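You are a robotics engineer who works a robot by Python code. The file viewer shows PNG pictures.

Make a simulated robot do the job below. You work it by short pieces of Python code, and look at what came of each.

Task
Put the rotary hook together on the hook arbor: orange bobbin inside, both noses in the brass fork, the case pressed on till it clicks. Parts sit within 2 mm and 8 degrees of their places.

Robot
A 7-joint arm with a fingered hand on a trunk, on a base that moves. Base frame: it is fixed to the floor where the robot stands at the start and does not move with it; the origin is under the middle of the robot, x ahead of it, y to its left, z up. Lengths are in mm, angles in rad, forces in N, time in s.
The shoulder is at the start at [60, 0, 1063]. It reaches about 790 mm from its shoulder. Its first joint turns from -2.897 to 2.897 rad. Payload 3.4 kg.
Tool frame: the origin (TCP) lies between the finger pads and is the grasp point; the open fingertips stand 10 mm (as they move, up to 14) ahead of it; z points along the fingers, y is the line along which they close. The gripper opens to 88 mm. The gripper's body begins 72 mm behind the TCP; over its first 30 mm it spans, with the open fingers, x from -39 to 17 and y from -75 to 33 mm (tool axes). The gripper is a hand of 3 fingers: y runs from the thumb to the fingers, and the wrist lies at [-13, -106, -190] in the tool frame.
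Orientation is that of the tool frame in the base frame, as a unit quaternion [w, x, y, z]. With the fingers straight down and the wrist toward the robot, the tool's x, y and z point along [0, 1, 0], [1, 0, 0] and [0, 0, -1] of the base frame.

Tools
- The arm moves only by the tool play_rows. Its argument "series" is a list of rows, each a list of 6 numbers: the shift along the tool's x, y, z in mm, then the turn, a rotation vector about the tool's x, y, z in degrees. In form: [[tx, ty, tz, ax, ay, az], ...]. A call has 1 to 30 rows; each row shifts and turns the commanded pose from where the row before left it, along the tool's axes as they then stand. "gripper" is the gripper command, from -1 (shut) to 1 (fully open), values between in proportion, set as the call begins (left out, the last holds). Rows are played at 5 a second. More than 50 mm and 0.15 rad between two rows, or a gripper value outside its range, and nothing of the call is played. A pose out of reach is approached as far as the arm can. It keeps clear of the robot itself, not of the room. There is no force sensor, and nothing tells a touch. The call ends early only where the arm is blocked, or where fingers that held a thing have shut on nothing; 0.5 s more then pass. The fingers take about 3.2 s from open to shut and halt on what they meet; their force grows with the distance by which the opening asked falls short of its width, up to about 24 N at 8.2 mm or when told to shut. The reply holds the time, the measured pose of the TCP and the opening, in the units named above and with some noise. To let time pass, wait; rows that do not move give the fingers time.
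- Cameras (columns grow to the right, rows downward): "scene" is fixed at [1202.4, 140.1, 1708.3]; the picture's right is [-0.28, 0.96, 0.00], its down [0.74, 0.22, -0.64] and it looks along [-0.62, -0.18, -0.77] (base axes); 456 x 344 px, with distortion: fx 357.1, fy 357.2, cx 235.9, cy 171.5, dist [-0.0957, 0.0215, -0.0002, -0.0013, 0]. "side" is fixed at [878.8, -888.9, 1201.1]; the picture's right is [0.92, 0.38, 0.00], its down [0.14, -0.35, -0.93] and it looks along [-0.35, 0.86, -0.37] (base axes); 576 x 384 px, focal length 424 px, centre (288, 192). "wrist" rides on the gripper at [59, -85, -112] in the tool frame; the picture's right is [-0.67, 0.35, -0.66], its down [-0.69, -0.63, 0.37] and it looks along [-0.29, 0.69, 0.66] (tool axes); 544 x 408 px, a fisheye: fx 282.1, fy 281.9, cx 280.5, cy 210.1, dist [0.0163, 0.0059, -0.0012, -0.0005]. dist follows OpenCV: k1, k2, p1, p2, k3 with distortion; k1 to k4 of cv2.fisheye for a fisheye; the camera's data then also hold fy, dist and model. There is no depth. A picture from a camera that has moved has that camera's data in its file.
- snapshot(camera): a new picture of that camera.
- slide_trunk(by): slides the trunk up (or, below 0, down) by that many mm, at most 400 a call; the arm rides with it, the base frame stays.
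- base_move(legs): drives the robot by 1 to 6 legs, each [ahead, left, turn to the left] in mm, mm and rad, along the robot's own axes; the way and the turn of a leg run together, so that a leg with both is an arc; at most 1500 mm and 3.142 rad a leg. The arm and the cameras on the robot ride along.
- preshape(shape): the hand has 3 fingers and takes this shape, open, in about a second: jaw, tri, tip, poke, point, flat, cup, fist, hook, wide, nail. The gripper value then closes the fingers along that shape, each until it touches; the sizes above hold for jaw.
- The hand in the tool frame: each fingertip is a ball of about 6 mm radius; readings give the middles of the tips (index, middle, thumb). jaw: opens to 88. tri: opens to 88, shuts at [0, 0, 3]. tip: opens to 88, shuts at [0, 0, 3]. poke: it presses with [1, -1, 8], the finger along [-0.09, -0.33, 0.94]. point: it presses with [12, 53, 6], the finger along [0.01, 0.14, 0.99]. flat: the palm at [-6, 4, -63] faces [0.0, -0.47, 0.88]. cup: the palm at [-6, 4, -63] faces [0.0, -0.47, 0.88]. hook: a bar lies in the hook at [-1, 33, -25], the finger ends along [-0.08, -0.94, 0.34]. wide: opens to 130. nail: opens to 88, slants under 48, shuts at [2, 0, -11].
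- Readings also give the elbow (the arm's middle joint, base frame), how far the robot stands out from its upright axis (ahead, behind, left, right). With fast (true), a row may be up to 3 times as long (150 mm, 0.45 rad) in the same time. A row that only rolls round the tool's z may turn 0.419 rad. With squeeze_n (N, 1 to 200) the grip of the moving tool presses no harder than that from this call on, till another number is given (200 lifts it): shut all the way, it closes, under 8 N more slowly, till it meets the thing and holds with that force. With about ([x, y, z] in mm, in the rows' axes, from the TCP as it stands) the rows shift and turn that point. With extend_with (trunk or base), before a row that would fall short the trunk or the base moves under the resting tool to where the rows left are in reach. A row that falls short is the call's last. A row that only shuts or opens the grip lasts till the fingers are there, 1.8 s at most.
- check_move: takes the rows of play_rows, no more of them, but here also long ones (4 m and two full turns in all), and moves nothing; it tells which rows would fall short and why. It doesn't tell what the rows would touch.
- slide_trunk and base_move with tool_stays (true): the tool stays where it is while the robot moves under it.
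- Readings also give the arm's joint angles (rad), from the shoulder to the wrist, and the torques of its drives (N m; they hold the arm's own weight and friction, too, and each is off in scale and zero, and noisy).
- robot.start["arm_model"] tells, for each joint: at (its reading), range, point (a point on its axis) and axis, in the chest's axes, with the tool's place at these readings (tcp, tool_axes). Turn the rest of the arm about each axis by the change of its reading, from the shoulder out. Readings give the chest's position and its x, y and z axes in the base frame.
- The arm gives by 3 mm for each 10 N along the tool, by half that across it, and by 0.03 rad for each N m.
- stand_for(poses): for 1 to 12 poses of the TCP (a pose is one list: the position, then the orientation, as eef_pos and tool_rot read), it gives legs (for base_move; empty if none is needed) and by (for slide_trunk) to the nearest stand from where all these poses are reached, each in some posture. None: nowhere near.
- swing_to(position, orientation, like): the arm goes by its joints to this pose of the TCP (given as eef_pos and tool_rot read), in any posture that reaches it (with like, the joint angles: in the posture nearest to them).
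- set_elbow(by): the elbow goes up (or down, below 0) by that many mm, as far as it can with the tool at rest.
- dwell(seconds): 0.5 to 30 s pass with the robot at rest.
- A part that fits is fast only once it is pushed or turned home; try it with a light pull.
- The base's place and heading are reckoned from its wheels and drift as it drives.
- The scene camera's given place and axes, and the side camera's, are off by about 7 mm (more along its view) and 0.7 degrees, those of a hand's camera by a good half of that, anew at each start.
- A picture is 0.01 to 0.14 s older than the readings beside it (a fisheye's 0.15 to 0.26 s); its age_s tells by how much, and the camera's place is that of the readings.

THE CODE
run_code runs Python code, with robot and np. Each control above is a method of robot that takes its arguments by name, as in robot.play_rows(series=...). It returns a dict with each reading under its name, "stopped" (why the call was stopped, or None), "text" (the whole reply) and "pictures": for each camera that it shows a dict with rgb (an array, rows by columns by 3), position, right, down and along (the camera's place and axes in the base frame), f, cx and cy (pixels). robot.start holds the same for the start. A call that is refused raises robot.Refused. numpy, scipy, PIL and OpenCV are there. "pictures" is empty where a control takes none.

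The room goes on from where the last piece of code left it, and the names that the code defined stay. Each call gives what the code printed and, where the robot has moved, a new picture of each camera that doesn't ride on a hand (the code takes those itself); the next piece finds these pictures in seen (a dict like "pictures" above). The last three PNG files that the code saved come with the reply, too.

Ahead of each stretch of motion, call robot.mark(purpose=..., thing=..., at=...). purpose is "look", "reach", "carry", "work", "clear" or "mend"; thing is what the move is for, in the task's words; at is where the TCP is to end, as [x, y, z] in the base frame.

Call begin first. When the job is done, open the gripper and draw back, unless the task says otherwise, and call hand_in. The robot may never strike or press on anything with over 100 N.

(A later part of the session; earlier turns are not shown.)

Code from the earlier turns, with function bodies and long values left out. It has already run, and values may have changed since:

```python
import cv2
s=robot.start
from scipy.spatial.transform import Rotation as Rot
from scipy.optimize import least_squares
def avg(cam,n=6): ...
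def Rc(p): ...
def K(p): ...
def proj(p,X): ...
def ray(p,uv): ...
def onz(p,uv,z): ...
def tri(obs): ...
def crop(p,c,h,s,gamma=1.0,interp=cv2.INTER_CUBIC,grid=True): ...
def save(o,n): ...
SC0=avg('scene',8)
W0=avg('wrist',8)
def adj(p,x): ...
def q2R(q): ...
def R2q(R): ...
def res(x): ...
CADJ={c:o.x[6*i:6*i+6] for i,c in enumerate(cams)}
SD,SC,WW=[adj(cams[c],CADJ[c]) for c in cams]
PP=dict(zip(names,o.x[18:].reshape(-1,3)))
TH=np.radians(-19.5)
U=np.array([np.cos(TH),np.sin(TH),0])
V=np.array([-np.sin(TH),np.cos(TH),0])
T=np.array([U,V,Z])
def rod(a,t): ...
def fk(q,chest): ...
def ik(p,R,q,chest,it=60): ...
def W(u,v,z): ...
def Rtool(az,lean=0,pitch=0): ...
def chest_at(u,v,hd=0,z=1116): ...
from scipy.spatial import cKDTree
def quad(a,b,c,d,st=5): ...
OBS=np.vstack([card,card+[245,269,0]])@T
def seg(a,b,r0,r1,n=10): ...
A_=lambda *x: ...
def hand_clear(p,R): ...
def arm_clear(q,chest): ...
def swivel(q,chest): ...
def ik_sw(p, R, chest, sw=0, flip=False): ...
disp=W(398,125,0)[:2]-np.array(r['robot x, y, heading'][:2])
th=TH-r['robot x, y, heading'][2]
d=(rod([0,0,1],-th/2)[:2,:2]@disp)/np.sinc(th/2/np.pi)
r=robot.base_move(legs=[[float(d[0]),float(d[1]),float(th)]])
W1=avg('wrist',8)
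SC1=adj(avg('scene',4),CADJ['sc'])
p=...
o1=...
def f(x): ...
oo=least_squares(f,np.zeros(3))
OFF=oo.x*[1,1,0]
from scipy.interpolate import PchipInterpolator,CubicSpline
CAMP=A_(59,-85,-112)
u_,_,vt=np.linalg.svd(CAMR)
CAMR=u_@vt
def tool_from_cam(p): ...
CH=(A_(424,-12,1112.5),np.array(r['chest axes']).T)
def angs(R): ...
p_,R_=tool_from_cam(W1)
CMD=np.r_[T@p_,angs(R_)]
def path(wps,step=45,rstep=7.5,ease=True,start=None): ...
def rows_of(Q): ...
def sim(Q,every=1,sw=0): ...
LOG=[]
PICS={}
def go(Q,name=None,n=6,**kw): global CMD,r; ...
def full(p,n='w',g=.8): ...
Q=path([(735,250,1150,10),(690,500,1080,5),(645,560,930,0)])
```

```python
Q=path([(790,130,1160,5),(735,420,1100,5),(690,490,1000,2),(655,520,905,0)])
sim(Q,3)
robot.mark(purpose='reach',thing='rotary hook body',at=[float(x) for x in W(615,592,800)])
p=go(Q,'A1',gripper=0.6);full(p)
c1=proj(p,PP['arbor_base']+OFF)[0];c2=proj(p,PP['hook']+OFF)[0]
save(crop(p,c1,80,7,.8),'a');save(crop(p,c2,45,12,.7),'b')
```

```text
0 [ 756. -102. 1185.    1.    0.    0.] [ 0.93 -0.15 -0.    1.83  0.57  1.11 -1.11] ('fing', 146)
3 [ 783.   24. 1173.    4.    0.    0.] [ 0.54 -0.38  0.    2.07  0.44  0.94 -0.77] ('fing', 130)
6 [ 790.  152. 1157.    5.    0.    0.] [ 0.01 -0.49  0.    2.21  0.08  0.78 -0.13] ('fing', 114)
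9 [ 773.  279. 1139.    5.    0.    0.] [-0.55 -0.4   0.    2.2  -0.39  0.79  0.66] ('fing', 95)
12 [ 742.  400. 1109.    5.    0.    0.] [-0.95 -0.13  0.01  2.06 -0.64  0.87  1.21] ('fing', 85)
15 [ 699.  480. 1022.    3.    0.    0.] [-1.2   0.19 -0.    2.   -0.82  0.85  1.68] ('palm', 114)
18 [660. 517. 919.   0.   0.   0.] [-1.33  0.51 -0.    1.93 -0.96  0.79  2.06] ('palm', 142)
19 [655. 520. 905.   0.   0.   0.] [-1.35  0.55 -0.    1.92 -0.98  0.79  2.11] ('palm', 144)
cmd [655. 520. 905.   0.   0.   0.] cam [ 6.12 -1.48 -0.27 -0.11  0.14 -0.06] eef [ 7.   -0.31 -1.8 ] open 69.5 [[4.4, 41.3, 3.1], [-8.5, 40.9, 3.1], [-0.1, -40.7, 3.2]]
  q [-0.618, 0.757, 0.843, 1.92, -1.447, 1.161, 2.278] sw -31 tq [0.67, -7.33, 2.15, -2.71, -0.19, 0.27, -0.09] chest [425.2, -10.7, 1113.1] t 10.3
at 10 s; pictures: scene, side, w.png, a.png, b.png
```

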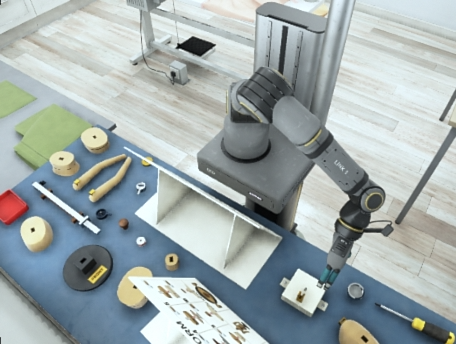

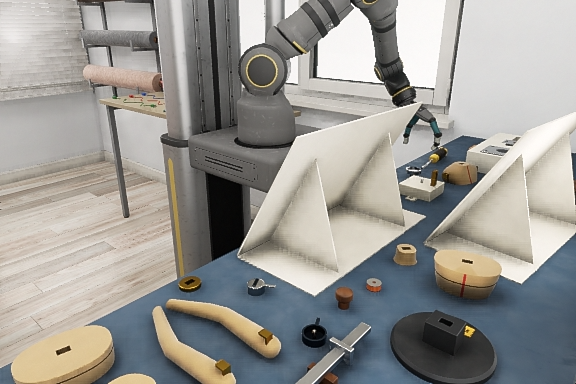

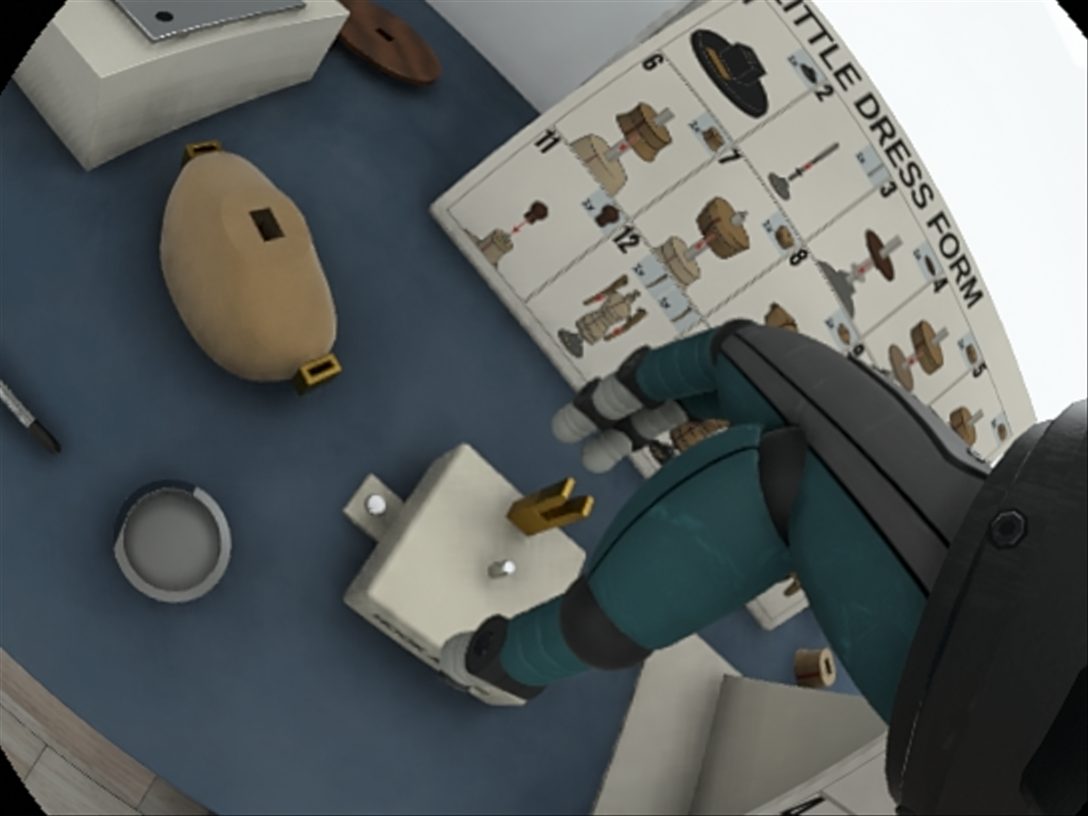

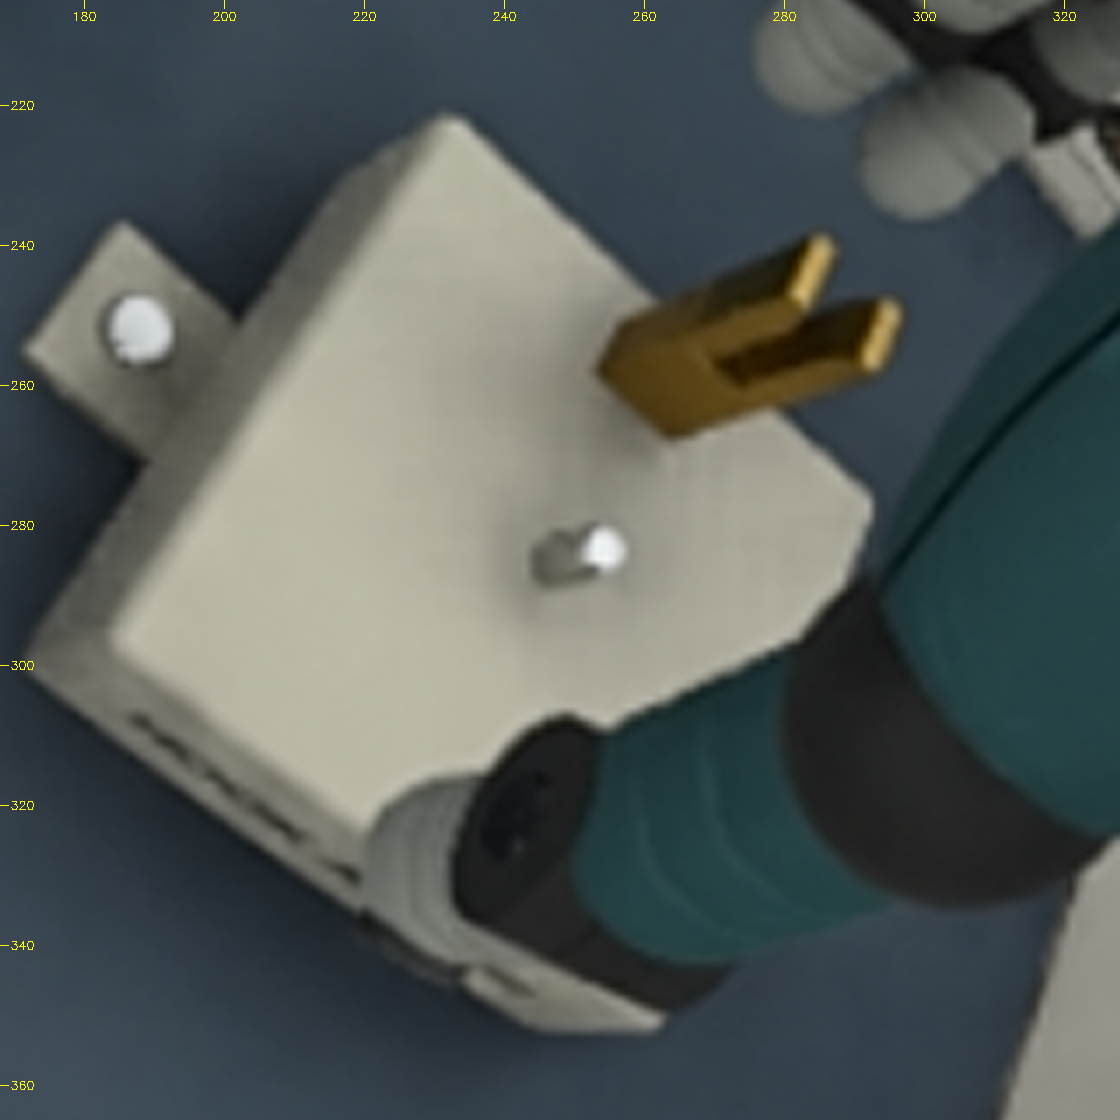

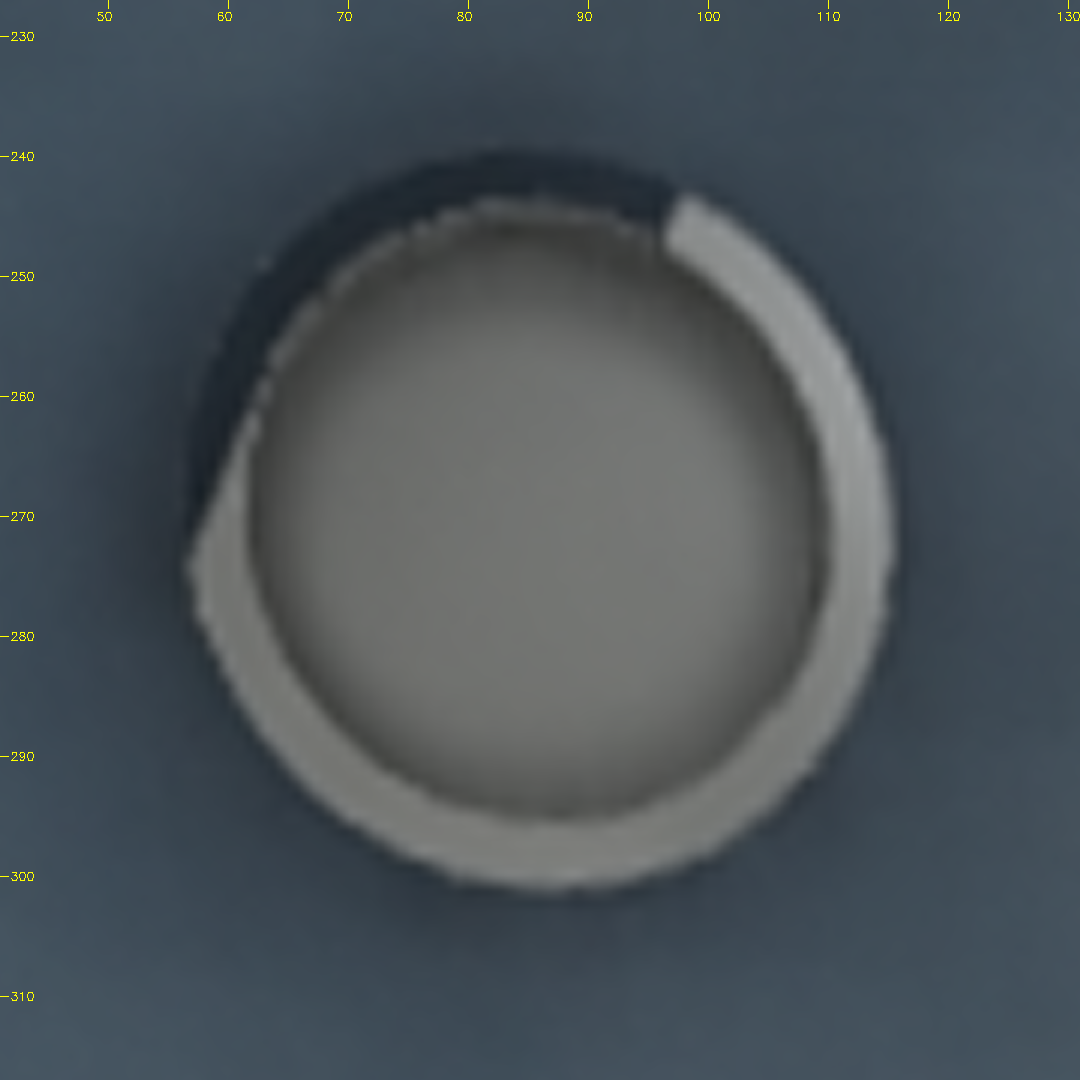

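```python
for i in range(5):
    rr=robot.dwell(seconds=0.5);p=robot.snapshot(camera='wrist')['pictures']['wrist'];p_,R_=tool_from_cam(p)
    print(T@p_,angs(R_),T@rr['eef_pos'],angs(q2R(rr['tool_rot'])),rr['joint angles'],rr['chest position'],rr['robot x, y, heading'])
kk='fingertips at the last pose, as now bent (base frame)'
for row in [[0,0,0,0,0,0],[0,0,0,0,0,0],[-600,0,0,0,0,0],[0,0,-300,0,0,0]]:
    c=robot.check_move(series=[row]);print(row,[T@x for x in np.array(c[kk])] if kk in c else c['text'])
print(T@fk(rr['joint angles'],CH)[0],angs(fk(rr['joint angles'],CH)[1]),rr['chest axes'])
```

```text
[661.29 518.34 904.85] [-0.12  0.15 -0.07] [662.16 519.53 903.3 ] [-0.29  0.04 -0.25] [-0.618, 0.757, 0.843, 1.92, -1.447, 1.161, 2.278] [425.2, -10.7, 1113.1] [424.6, -14.2, -0.333]
[661.2  518.3  904.86] [-0.12  0.15 -0.07] [662.16 519.53 903.3 ] [-0.29  0.04 -0.25] [-0.618, 0.757, 0.843, 1.92, -1.447, 1.161, 2.278] [425.2, -10.7, 1113.1] [424.6, -14.2, -0.333]
[661.2  518.3  904.86] [-0.12  0.15 -0.07] [662.16 519.53 903.3 ] [-0.29  0.04 -0.25] [-0.618, 0.757, 0.843, 1.92, -1.447, 1.161, 2.278] [425.2, -10.7, 1113.1] [424.6, -14.2, -0.333]
[661.29 518.33 904.86] [-0.12  0.15 -0.07] [662.16 519.53 903.3 ] [-0.29  0.04 -0.25] [-0.618, 0.757, 0.843, 1.92, -1.447, 1.161, 2.278] [425.2, -10.7, 1113.1] [424.6, -14.2, -0.333]
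[661.2  518.3  904.86] [-0.12  0.15 -0.07] [662.16 519.53 903.3 ] [-0.29  0.04 -0.25] [-0.618, 0.757, 0.843, 1.92, -1.447, 1.161, 2.278] [425.2, -10.7, 1113.1] [424.6, -14.2, -0.333]
[0, 0, 0, 0, 0, 0] [array([699.04, 524.42, 901.  ]), array([699.94, 509.89, 901.  ]), array([617.23, 518.79, 900.  ])]
[0, 0, 0, 0, 0, 0] [array([699.04, 524.42, 901.  ]), array([699.94, 509.89, 901.  ]), array([617.23, 518.79, 900.  ])]
[-600, 0, 0, 0, 0, 0] [array([697.23, -75.6 , 900.  ]), array([698.13, -90.13, 900.  ]), array([615.41, -81.23, 900.  ])]
[0, 0, -300, 0, 0, 0] [array([ 699.04,  524.42, 1201.  ]), array([ 699.  ,  509.56, 1201.  ]), array([ 616.89,  519.73, 1200.  ])]
[661.11 517.02 904.62] [-0.3   0.01 -0.23] [[0.9438, -0.3304, 0.0005], [0.3304, 0.9438, -0.0012], [-0.0001, 0.0013, 1.0]]
at 13 s; pictures: scene, side
```

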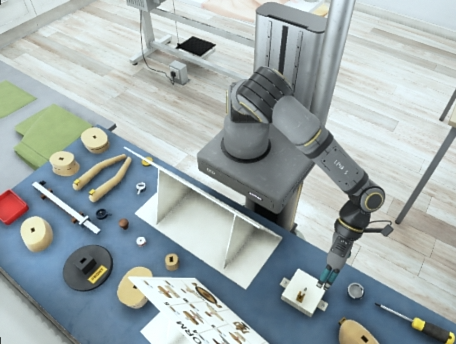

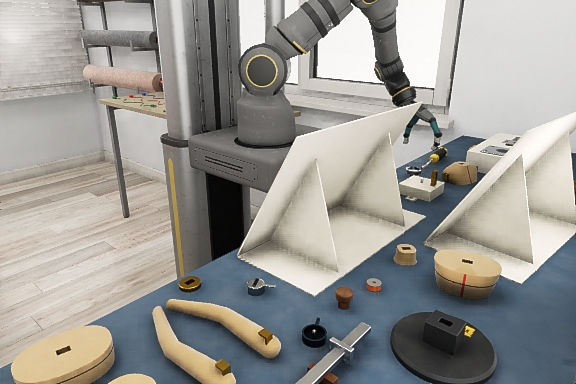

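```python
CMD=A_(661.2,518.3,904.9,-0.17,0.1,0)
from scipy.ndimage import map_coordinates,gaussian_filter1d
HE=np.zeros(6)   # true camera relative to nominal, tool axes
def cal(p,he=None):
    he=HE if he is None else he
    if '_t' not in p: p['_t']=tool_from_cam(p)
    pt,Rt=p['_t'];q={k:p[k] for k in('f','fy','cx','cy','dist','model')}
    q['position']=T@(pt+Rt@(CAMP+he[:3]));q['right'],q['down'],q['along']=CAMR@Rot.from_rotvec(he[3:]).as_matrix().T@Rt.T@T.T
    q['rgb']=p['rgb'];return q
def caltool(p,he=None):
    he=HE if he is None else he
    q={k:p[k] for k in('f','fy','cx','cy','dist','model','rgb')}
    q['position']=CAMP+he[:3];q['right'],q['down'],q['along']=CAMR@Rot.from_rotvec(he[3:]).as_matrix().T
    return q
def circ(c,rad,a0=0,a1=360,n=36,R=np.eye(3)):
    a=np.radians(np.linspace(a0,a1,n));return np.array(c,float)+rad*(np.c_[np.cos(a),np.sin(a),0*a]@R.T)
def sph(cam,c,rad,a0=0,a1=360,n=24):
    d=np.array(c,float)-cam['position'];d/=np.linalg.norm(d);e1=cam['right']-d*(d@cam['right']);e1/=np.linalg.norm(e1);e2=np.cross(d,e1)
    return circ(c,rad,a0,a1,n,np.array([e1,e2,d]).T)
def over(cam,curves,c,h,s,g=.7,pts=(),dots=False):
    o=crop(cam,c,h,s,g);hx,hy=(h,h) if np.isscalar(h) else h
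    x0=A_(int(round(c[0]))-hx,int(round(c[1]))-hy);cols=[(255,0,0),(0,255,0),(0,200,255),(255,0,255),(255,255,0),(255,128,0)]
    for i,X in enumerate(curves):
        uv=((proj(cam,X)-x0)*s*16).astype(np.int32)
        if dots or len(uv)==1:
            for w in uv: cv2.circle(o,tuple(map(int,w)),20,cols[i%6],-1,cv2.LINE_AA,4)
        else: cv2.polylines(o,[uv],False,cols[i%6],1,cv2.LINE_AA,4)
    for w in pts: cv2.circle(o,tuple(int(v) for v in (np.array(w)-x0)*s*16),24,(255,255,255),-1,cv2.LINE_AA,4)
    return o
def edges(img,uv,rng=2.5,pol=0):
    tg=np.gradient(uv,axis=0);tg/=np.linalg.norm(tg,axis=1)[:,None]+1e-9;nr=np.c_[tg[:,1],-tg[:,0]]
    ss=np.arange(-rng-1.5,rng+1.51,0.1);P=uv[:,None,:]+ss[None,:,None]*nr[:,None,:]
    prof=np.stack([map_coordinates(img[...,k].astype(float),[P[...,1],P[...,0]],order=1,mode='nearest') for k in range(3)],-1)
    g=gaussian_filter1d(prof,5,axis=1,order=1)*10
    m=np.linalg.norm(g,axis=2) if pol==0 else pol*g.sum(2)/1.73
    m[:,np.abs(ss)>rng]=-1e3;j=m.argmax(1);st=m.max(1)
    ok=(np.abs(ss[j])<rng-0.15)&(st>2.5)
    return uv+ss[j][:,None]*nr,nr,ok
def fit(model,x0,prior=None,rngs=(4,2.5,1.5),sig=0.3,verbose=True):
    # model(x)-> list of (cam,X3d[,pol])
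    x=np.array(x0,float)
    for rg in rngs:
        E=[edges(m[0]['rgb'],proj(m[0],m[1]),rg,m[2] if len(m)>2 else 0) for m in model(x)]
        def f(x):
            rs=[(((proj(m[0],m[1])-e)*n).sum(1)/sig)[ok] for m,(e,n,ok) in zip(model(x),E)]
            return np.concatenate(rs+([prior(x)] if prior else []))
        o=least_squares(f,x,loss='soft_l1',x_scale='jac');x=o.x
    sd=np.sqrt(np.diag(np.linalg.pinv(o.jac.T@o.jac)))
    if verbose: print('fit',x,'\n sd',sd,'rms px',[round(float(np.sqrt(np.mean((((proj(m[0],m[1])-e)*n).sum(1)[ok])**2))),2) if ok.any() else None for m,(e,n,ok) in zip(model(x),E)])
    return x,[e[ok] for e,n,ok in E]
PICS['A1']=dict(avg('wrist',10),r=rr,cmd=CMD.copy())
cA=cal(PICS['A1'])
h0=onz(cA,(86.3,270.3),804);print(h0,cA['position'])
m=lambda x:[(cA,circ([x[0],x[1],804],x[2])),(cA,circ([x[0],x[1],804],x[3]))]
x,E=fit(m,[h0[0],h0[1],21.5,18])
save(over(cA,[a[1] for a in m(x)],(86,270),40,10,pts=np.vstack(E)),'a')
ct=caltool(PICS['A1']);ct0=caltool(W0)
save(np.hstack([over(ct,[sph(ct,c,6) for c in rr['fingertips']],(262,275),(60,90),6),over(ct0,[sph(ct0,c,6) for c in s['fingertips']],(262,275),(60,90),6)]),'b')
print('arbor',onz(cA,(247.5,285),811),onz(cA,(254.2,283.3),822))
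```

```text
[616.86 592.43 804.  ] [ 576.18  577.77 1016.6 ]
fit [616.45 593.61  21.94  18.46] 
 sd [0.05 0.05 0.04 0.05] rms px [0.21, 0.38]
arbor [694.46 480.71 811.  ] [693.75 481.   822.  ]
at 13 s; pictures: a.png, b.png
```

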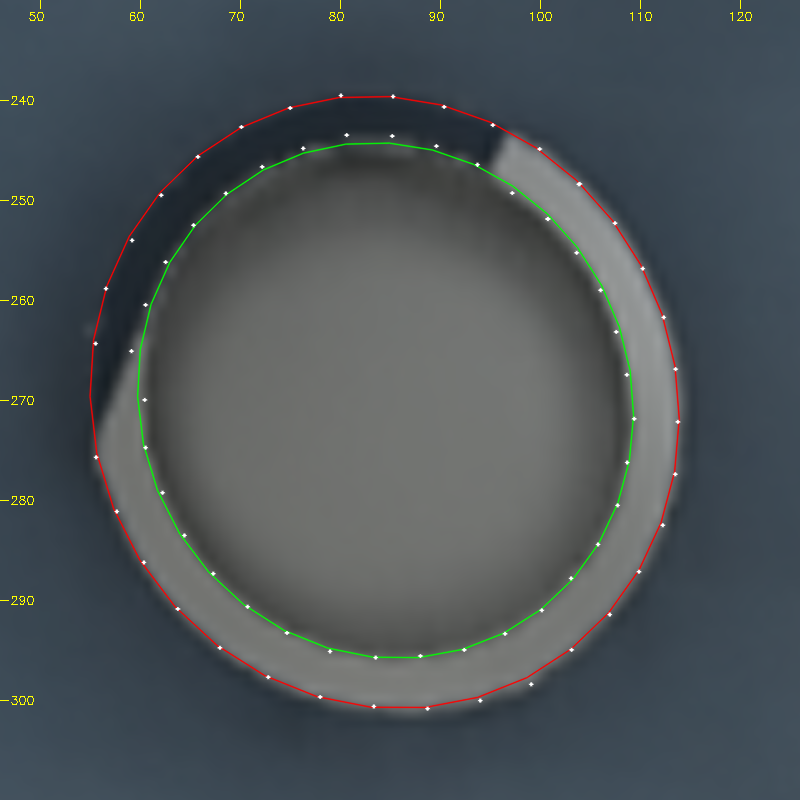

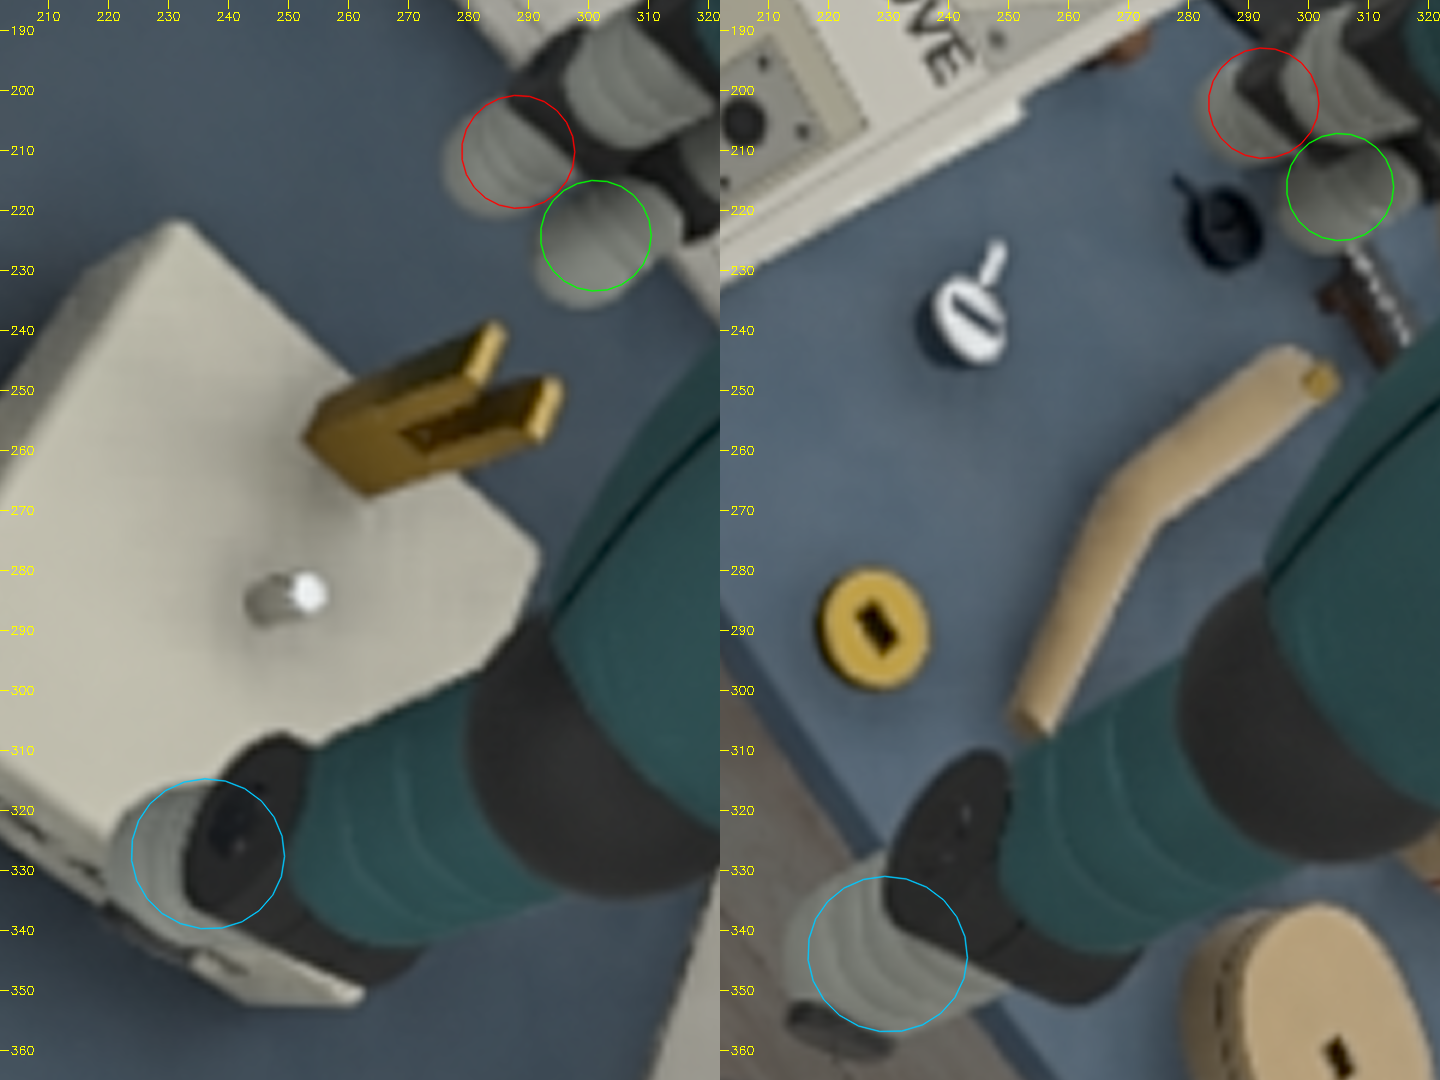

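```python
def go(Q,name=None,n=8,**kw):
    global CMD,r
    r=robot.play_rows(series=rows_of(Q),**kw);CMD=np.array(Q[-1],float)
    if r['stopped']: print('STOPPED',r['text'])
    st=r['stopped']
    if name: r=robot.dwell(seconds=0.5)
    p=avg('wrist',n if name else 1);p['r']=r;p['cmd']=CMD.copy();p_,R_=tool_from_cam(p);p['pose']=np.r_[T@p_,angs(R_)];p['st']=st
    print('cmd',CMD,'cam',p['pose']-CMD,'eef',T@r['eef_pos']-CMD[:3],'open',r['opening'],r['fingertips'])
    print('  q',r['joint angles'],'sw',round(swivel(r['joint angles'],CH)),'tq',r['joint torques'],'chest',r['chest position'],'t',r['t'])
    LOG.append((CMD.copy(),r,p['pose']))
    if name: PICS[name]=p
    return p
Q=path([(622,588,865,-22),(617.3,595,835,-25)],step=35)
sim(Q)
p=go(Q,'H1');full(p)
cH=cal(p)
save(over(cH,[circ([616.45,593.6,804],22)],proj(cH,[616,593,800])[0],70,8),'a')
```

```text
0 [655. 529. 904.  -3.   0.   0.] [-1.36  0.6  -0.    1.84 -0.93  0.84  2.11] ('palm', 153)
1 [644. 550. 899. -10.   0.   0.] [-1.4   0.7  -0.    1.69 -0.83  0.95  2.14] ('fing', 171)
2 [632. 571. 886. -16.   0.   0.] [-1.43  0.82 -0.    1.51 -0.75  1.06  2.18] ('fing', 176)
3 [622. 588. 865. -22.   0.   0.] [-1.46  0.96 -0.    1.33 -0.69  1.15  2.23] ('fing', 176)
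4 [618. 594. 845. -24.   0.   0.] [-1.46  1.04 -0.    1.25 -0.67  1.17  2.26] ('fing', 170)
5 [617. 595. 835. -25.   0.   0.] [-1.47  1.08 -0.    1.22 -0.66  1.18  2.27] ('fing', 167)
cmd [617.3 595.  835.  -25.    0.    0. ] cam [-3.43  1.49 -1.06  0.17 -0.06  0.2 ] eef [-2.05  1.28 -1.2 ] open 69.5 [[4.4, 41.3, 3.1], [-8.5, 40.9, 3.1], [-0.1, -40.7, 3.2]]
  q [-1.033, 1.229, 0.731, 1.229, -1.309, 1.473, 2.484] sw -40 tq [0.32, -9.75, 2.19, -2.83, -0.19, 0.48, -0.02] chest [425.2, -10.3, 1113.0] t 15.3
at 15 s; pictures: scene, side, w.png, a.png
```

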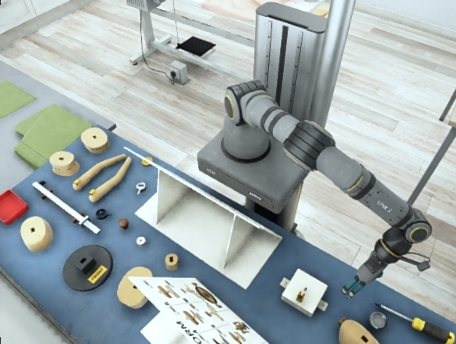

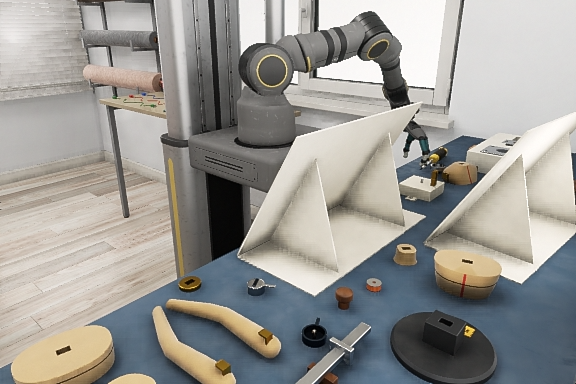

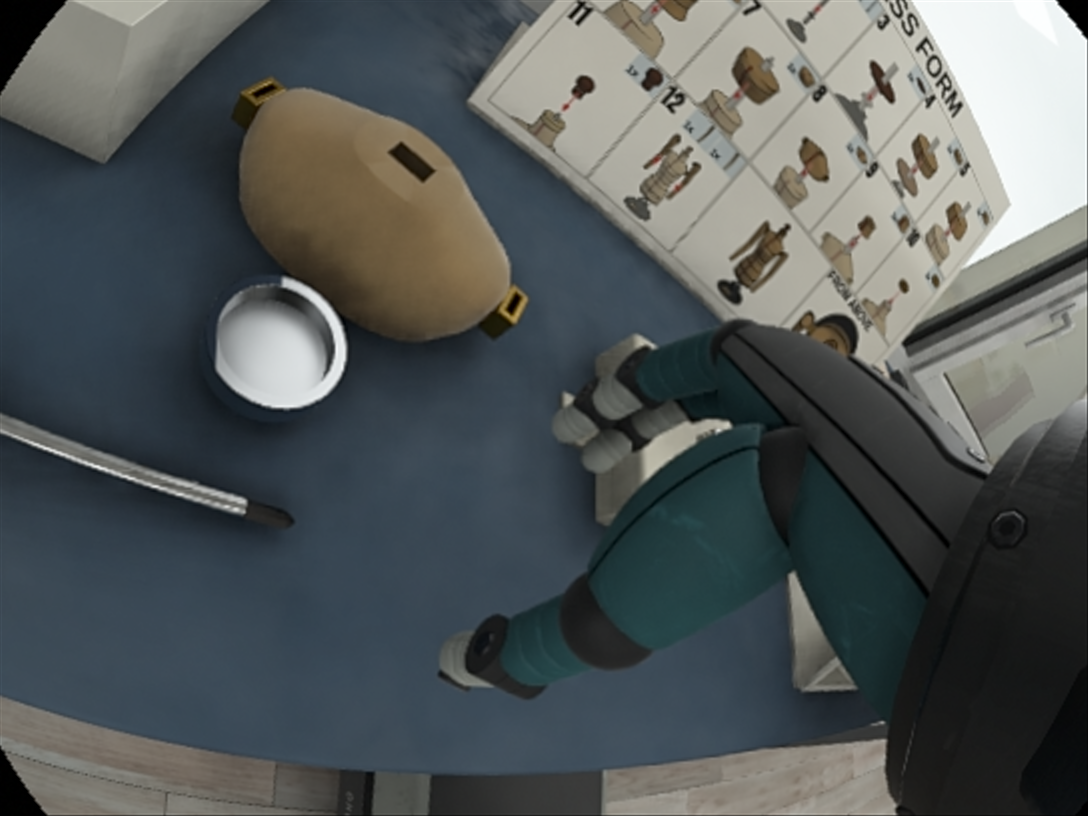

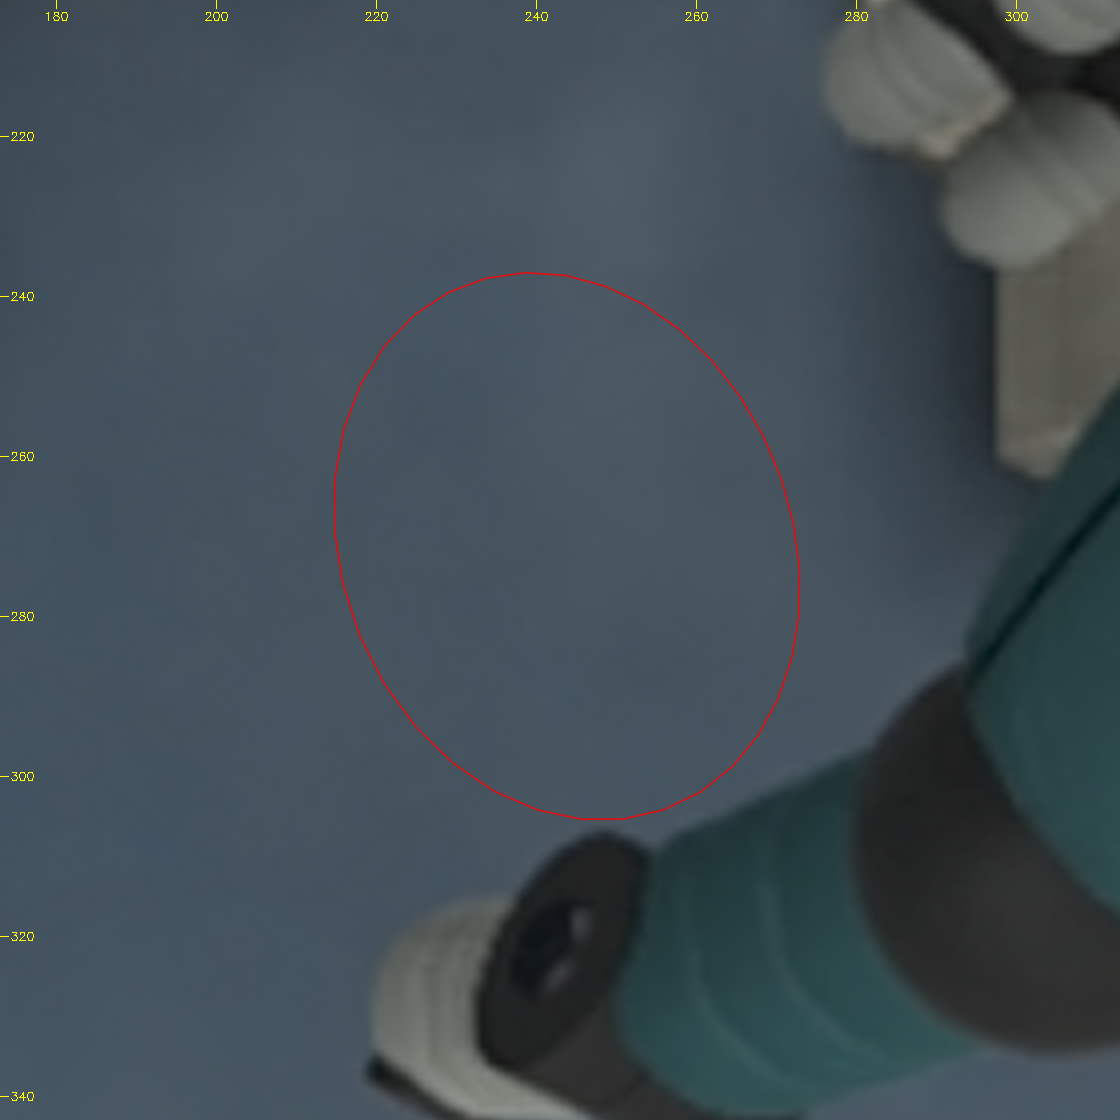

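```python
p2=avg('wrist',8)
print('diff',np.abs(p2['rgb']-PICS['H1']['rgb'])[130:220,90:190].mean())
for n,a,b in [('card2 corner',(215,104.5),(234,51.5)),('driver tip',(28,224),(145,260)),('slot',(133,112),(206,81)),('box corner',(43.5,85),(52.5,80.7)),('brass',(159.5,185.5),(256.5,152))]:
    print(n,tri([(cA,a),(cH,b)]))
h1=onz(cH,(139,171),804);print(h1)
SC2=adj(avg('scene',4),CADJ['sc']);SD2=adj(avg('side',4),CADJ['sd'])
save(crop(p2,(138,175),50,10,.6),'a')
save(np.hstack([crop(SC2,(345,300),(60,40),6),crop(SD2,(425,170),(40,40),6)]),'b')
save(np.clip(np.abs(SC2['rgb']-SC0['rgb'])*3,0,255).astype(np.uint8).repeat(2,0).repeat(2,1),'c')
```

```text
diff 0.8612638888888889
card2 corner (array([877.63, 630.12, 779.97]), [array([-0.09,  0.34]), array([ 0.02, -0.38])])
driver tip (array([611.74, 652.32, 784.55]), [array([-0.69,  1.31]), array([ 0.05, -1.96])])
slot (array([731.46, 658.37, 825.38]), [array([-0.23,  0.86]), array([ 0.04, -1.06])])
box corner (array([709.56, 762.5 , 778.16]), [array([-0.11,  0.52]), array([-0.05, -0.72])])
brass (array([711.78, 596.06, 806.04]), [array([-0.06,  0.17]), array([ 0.01, -0.2 ])])
[653.18 673.63 804.  ]
at 15 s; pictures: a.png, b.png, c.png
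```

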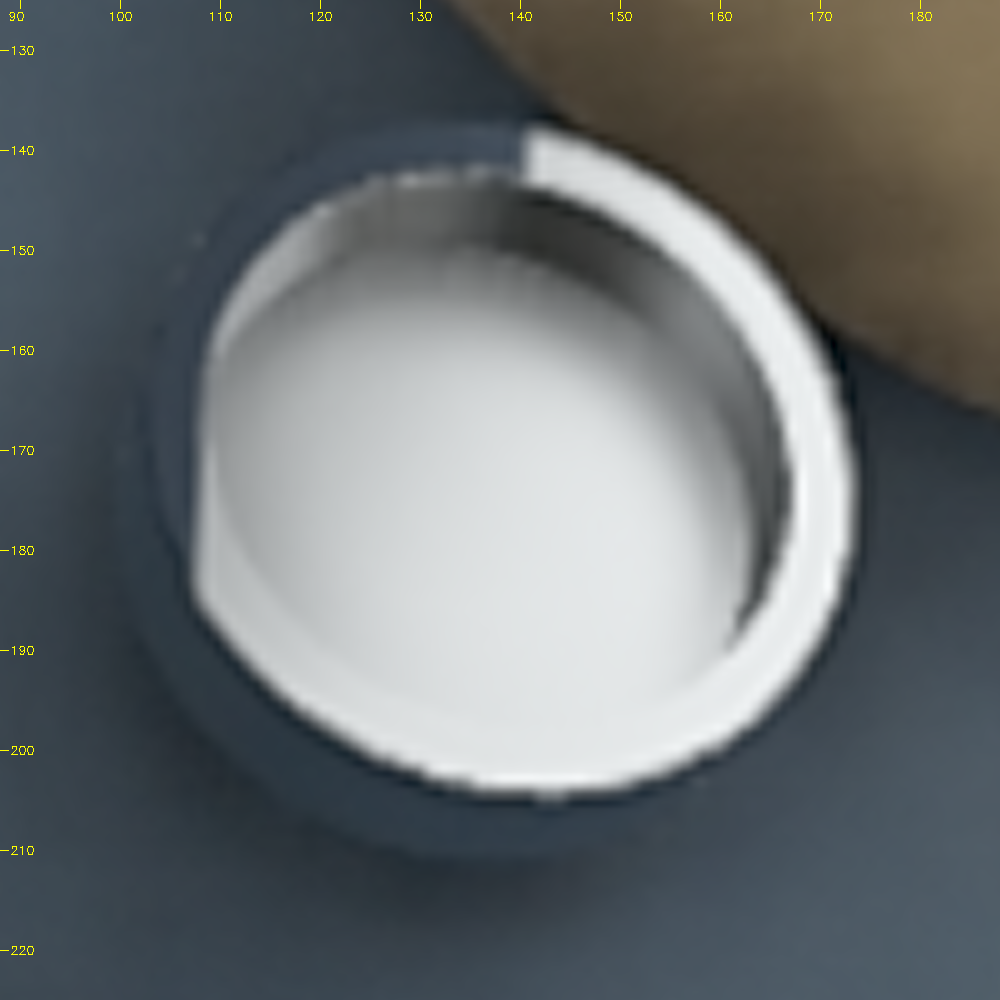

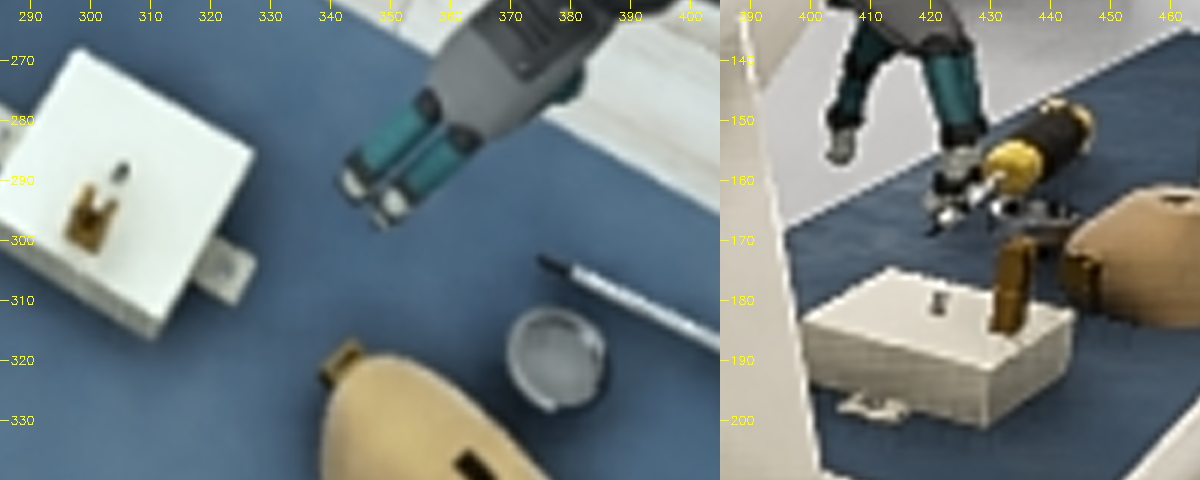

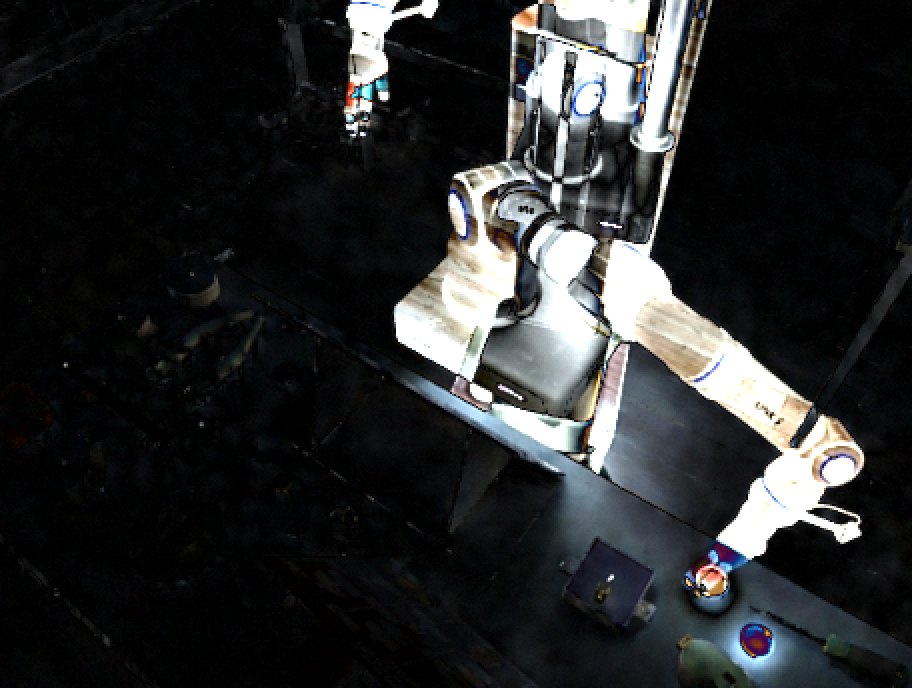

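```python
print('piece edge',onz(cA,[(81,120),(84,145),(95,170),(108,185),(85,95)],790))
# hand-eye: fingertips + shared features
def warp_plane(cam,o,e1,e2,n1,n2,st):
    a,b=np.meshgrid(np.arange(n1)*st,np.arange(n2)*st);X=o+a.reshape(-1,1)*e1+b.reshape(-1,1)*e2
    uv=proj(cam,X).reshape(n2,n1,2).astype(np.float32)
    return cv2.remap(cam['rgb'].astype(np.float32),uv[...,0],uv[...,1],cv2.INTER_CUBIC),uv
m=lambda x:[(cH,circ(x[:3],x[3],-185,10)),(cH,circ(x[:3],x[4],-100,10)),(cA,circ([x[5],x[6],x[2]],x[3],-185,10)),(cA,circ([x[5],x[6],x[2]],x[4],-185,10))]
x,E=fit(m,[653.2,673.6,804,22,18.4,616.5,593.6])
hk=x.copy()
save(over(cH,[circ(x[:3],x[3]),circ(x[:3],x[4]),circ(x[:3]-[0,0,11],x[3]),circ(x[:3]-[0,0,8],x[4])],(138,175),50,10,.6,pts=np.vstack(E[:2])),'a')
print(tri([(SC2,(377.8,319.5)),(SD2,(438,166))]),T@onz(SC2,(377.8,319.5),804)+T@OFF,T@onz(SC,(355.2,290),804)+T@OFF)
for az in (30,45,60):
    for sw in (0,-40): print(az,sw,ik_sw(W(653,674,800),Rtool(az),CH,sw))
```

```text
piece edge [[709.63 696.44 790.  ]
 [694.63 673.09 790.  ]
 [685.96 647.69 790.  ]
 [685.07 629.67 790.  ]
 [731.8  719.07 790.  ]]
fit [656.04 674.02 801.53  22.19  18.46 616.81 593.59] 
 sd [1.12 0.19 1.7  0.22 0.18 0.32 0.19] rms px [0.15, 0.14, 0.18, 0.13]
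(array([838.53, 409.61, 803.33]), [array([-0.14,  0.53]), array([-0.4 , -0.23])]) [653.94 672.72 804.  ] [614.35 592.39 804.  ]
30 0 [-1.36  1.14 -0.    1.24 -1.04  0.54  1.69]
30 -40 [-0.92  1.29  0.7   1.24 -1.72  0.9   1.8 ]
45 0 [-1.31  1.09 -0.    1.34 -1.17  0.33  1.58]
45 -40 [-0.84  1.26  0.71  1.34 -1.81  0.72  1.65]
60 0 [-1.25  1.07 -0.    1.38 -1.15  0.13  1.31]
60 -40 [-0.76  1.24  0.72  1.38 -1.82  0.54  1.42]
at 15 s; pictures: a.png
```

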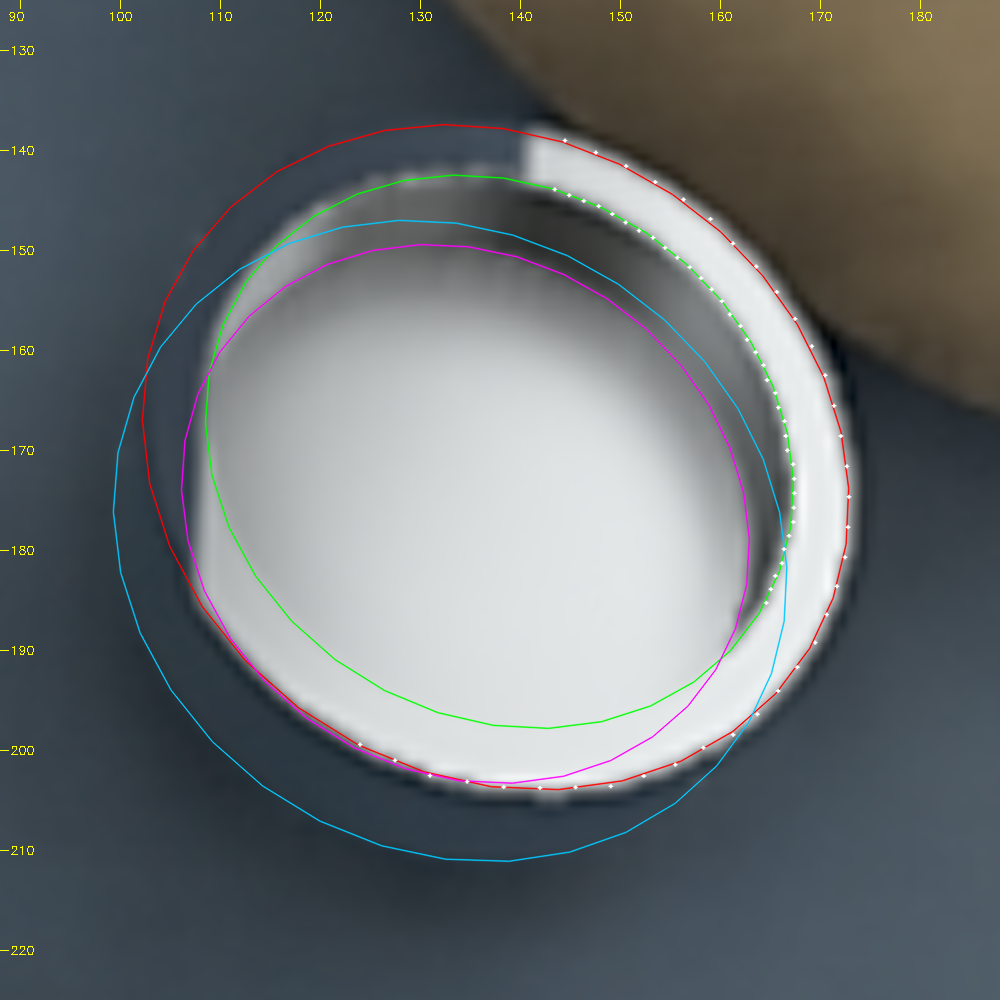

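```python
Q=path([(632,640,848,15),(656,674.5,830,50)],step=35)
print(robot.check_move(series=rows_of(Q))['text'])
robot.mark(purpose='reach',thing='rotary hook body',at=[float(x) for x in W(654,675,800)])
p=go(Q,'H2');full(p)
cH2=cal(p)
save(over(cH2,[circ(hk[:3],22)],proj(cH2,hk[:3])[0],70,8),'a')
```

```text
every row is in reach
fingertips at the last pose, as now bent (base frame): [[874.0, 444.0, 826.0], [882.0, 432.0, 826.0], [806.0, 398.0, 826.0]]
cmd [656.  674.5 830.   50.    0.    0. ] cam [-2.69 -0.77 -0.56  0.04 -0.21  0.03] eef [-1.33  0.98 -1.9 ] open 69.5 [[4.4, 41.3, 3.1], [-8.5, 40.9, 3.1], [-0.1, -40.7, 3.2]]
  q [-0.798, 1.159, 0.717, 1.407, -1.744, 0.66, 1.541] sw -38 tq [0.3, -9.49, 2.59, -2.96, -0.17, -0.02, 0.0] chest [425.3, -10.5, 1113.3] t 18.5
at 19 s; pictures: scene, side, w.png, a.png
```

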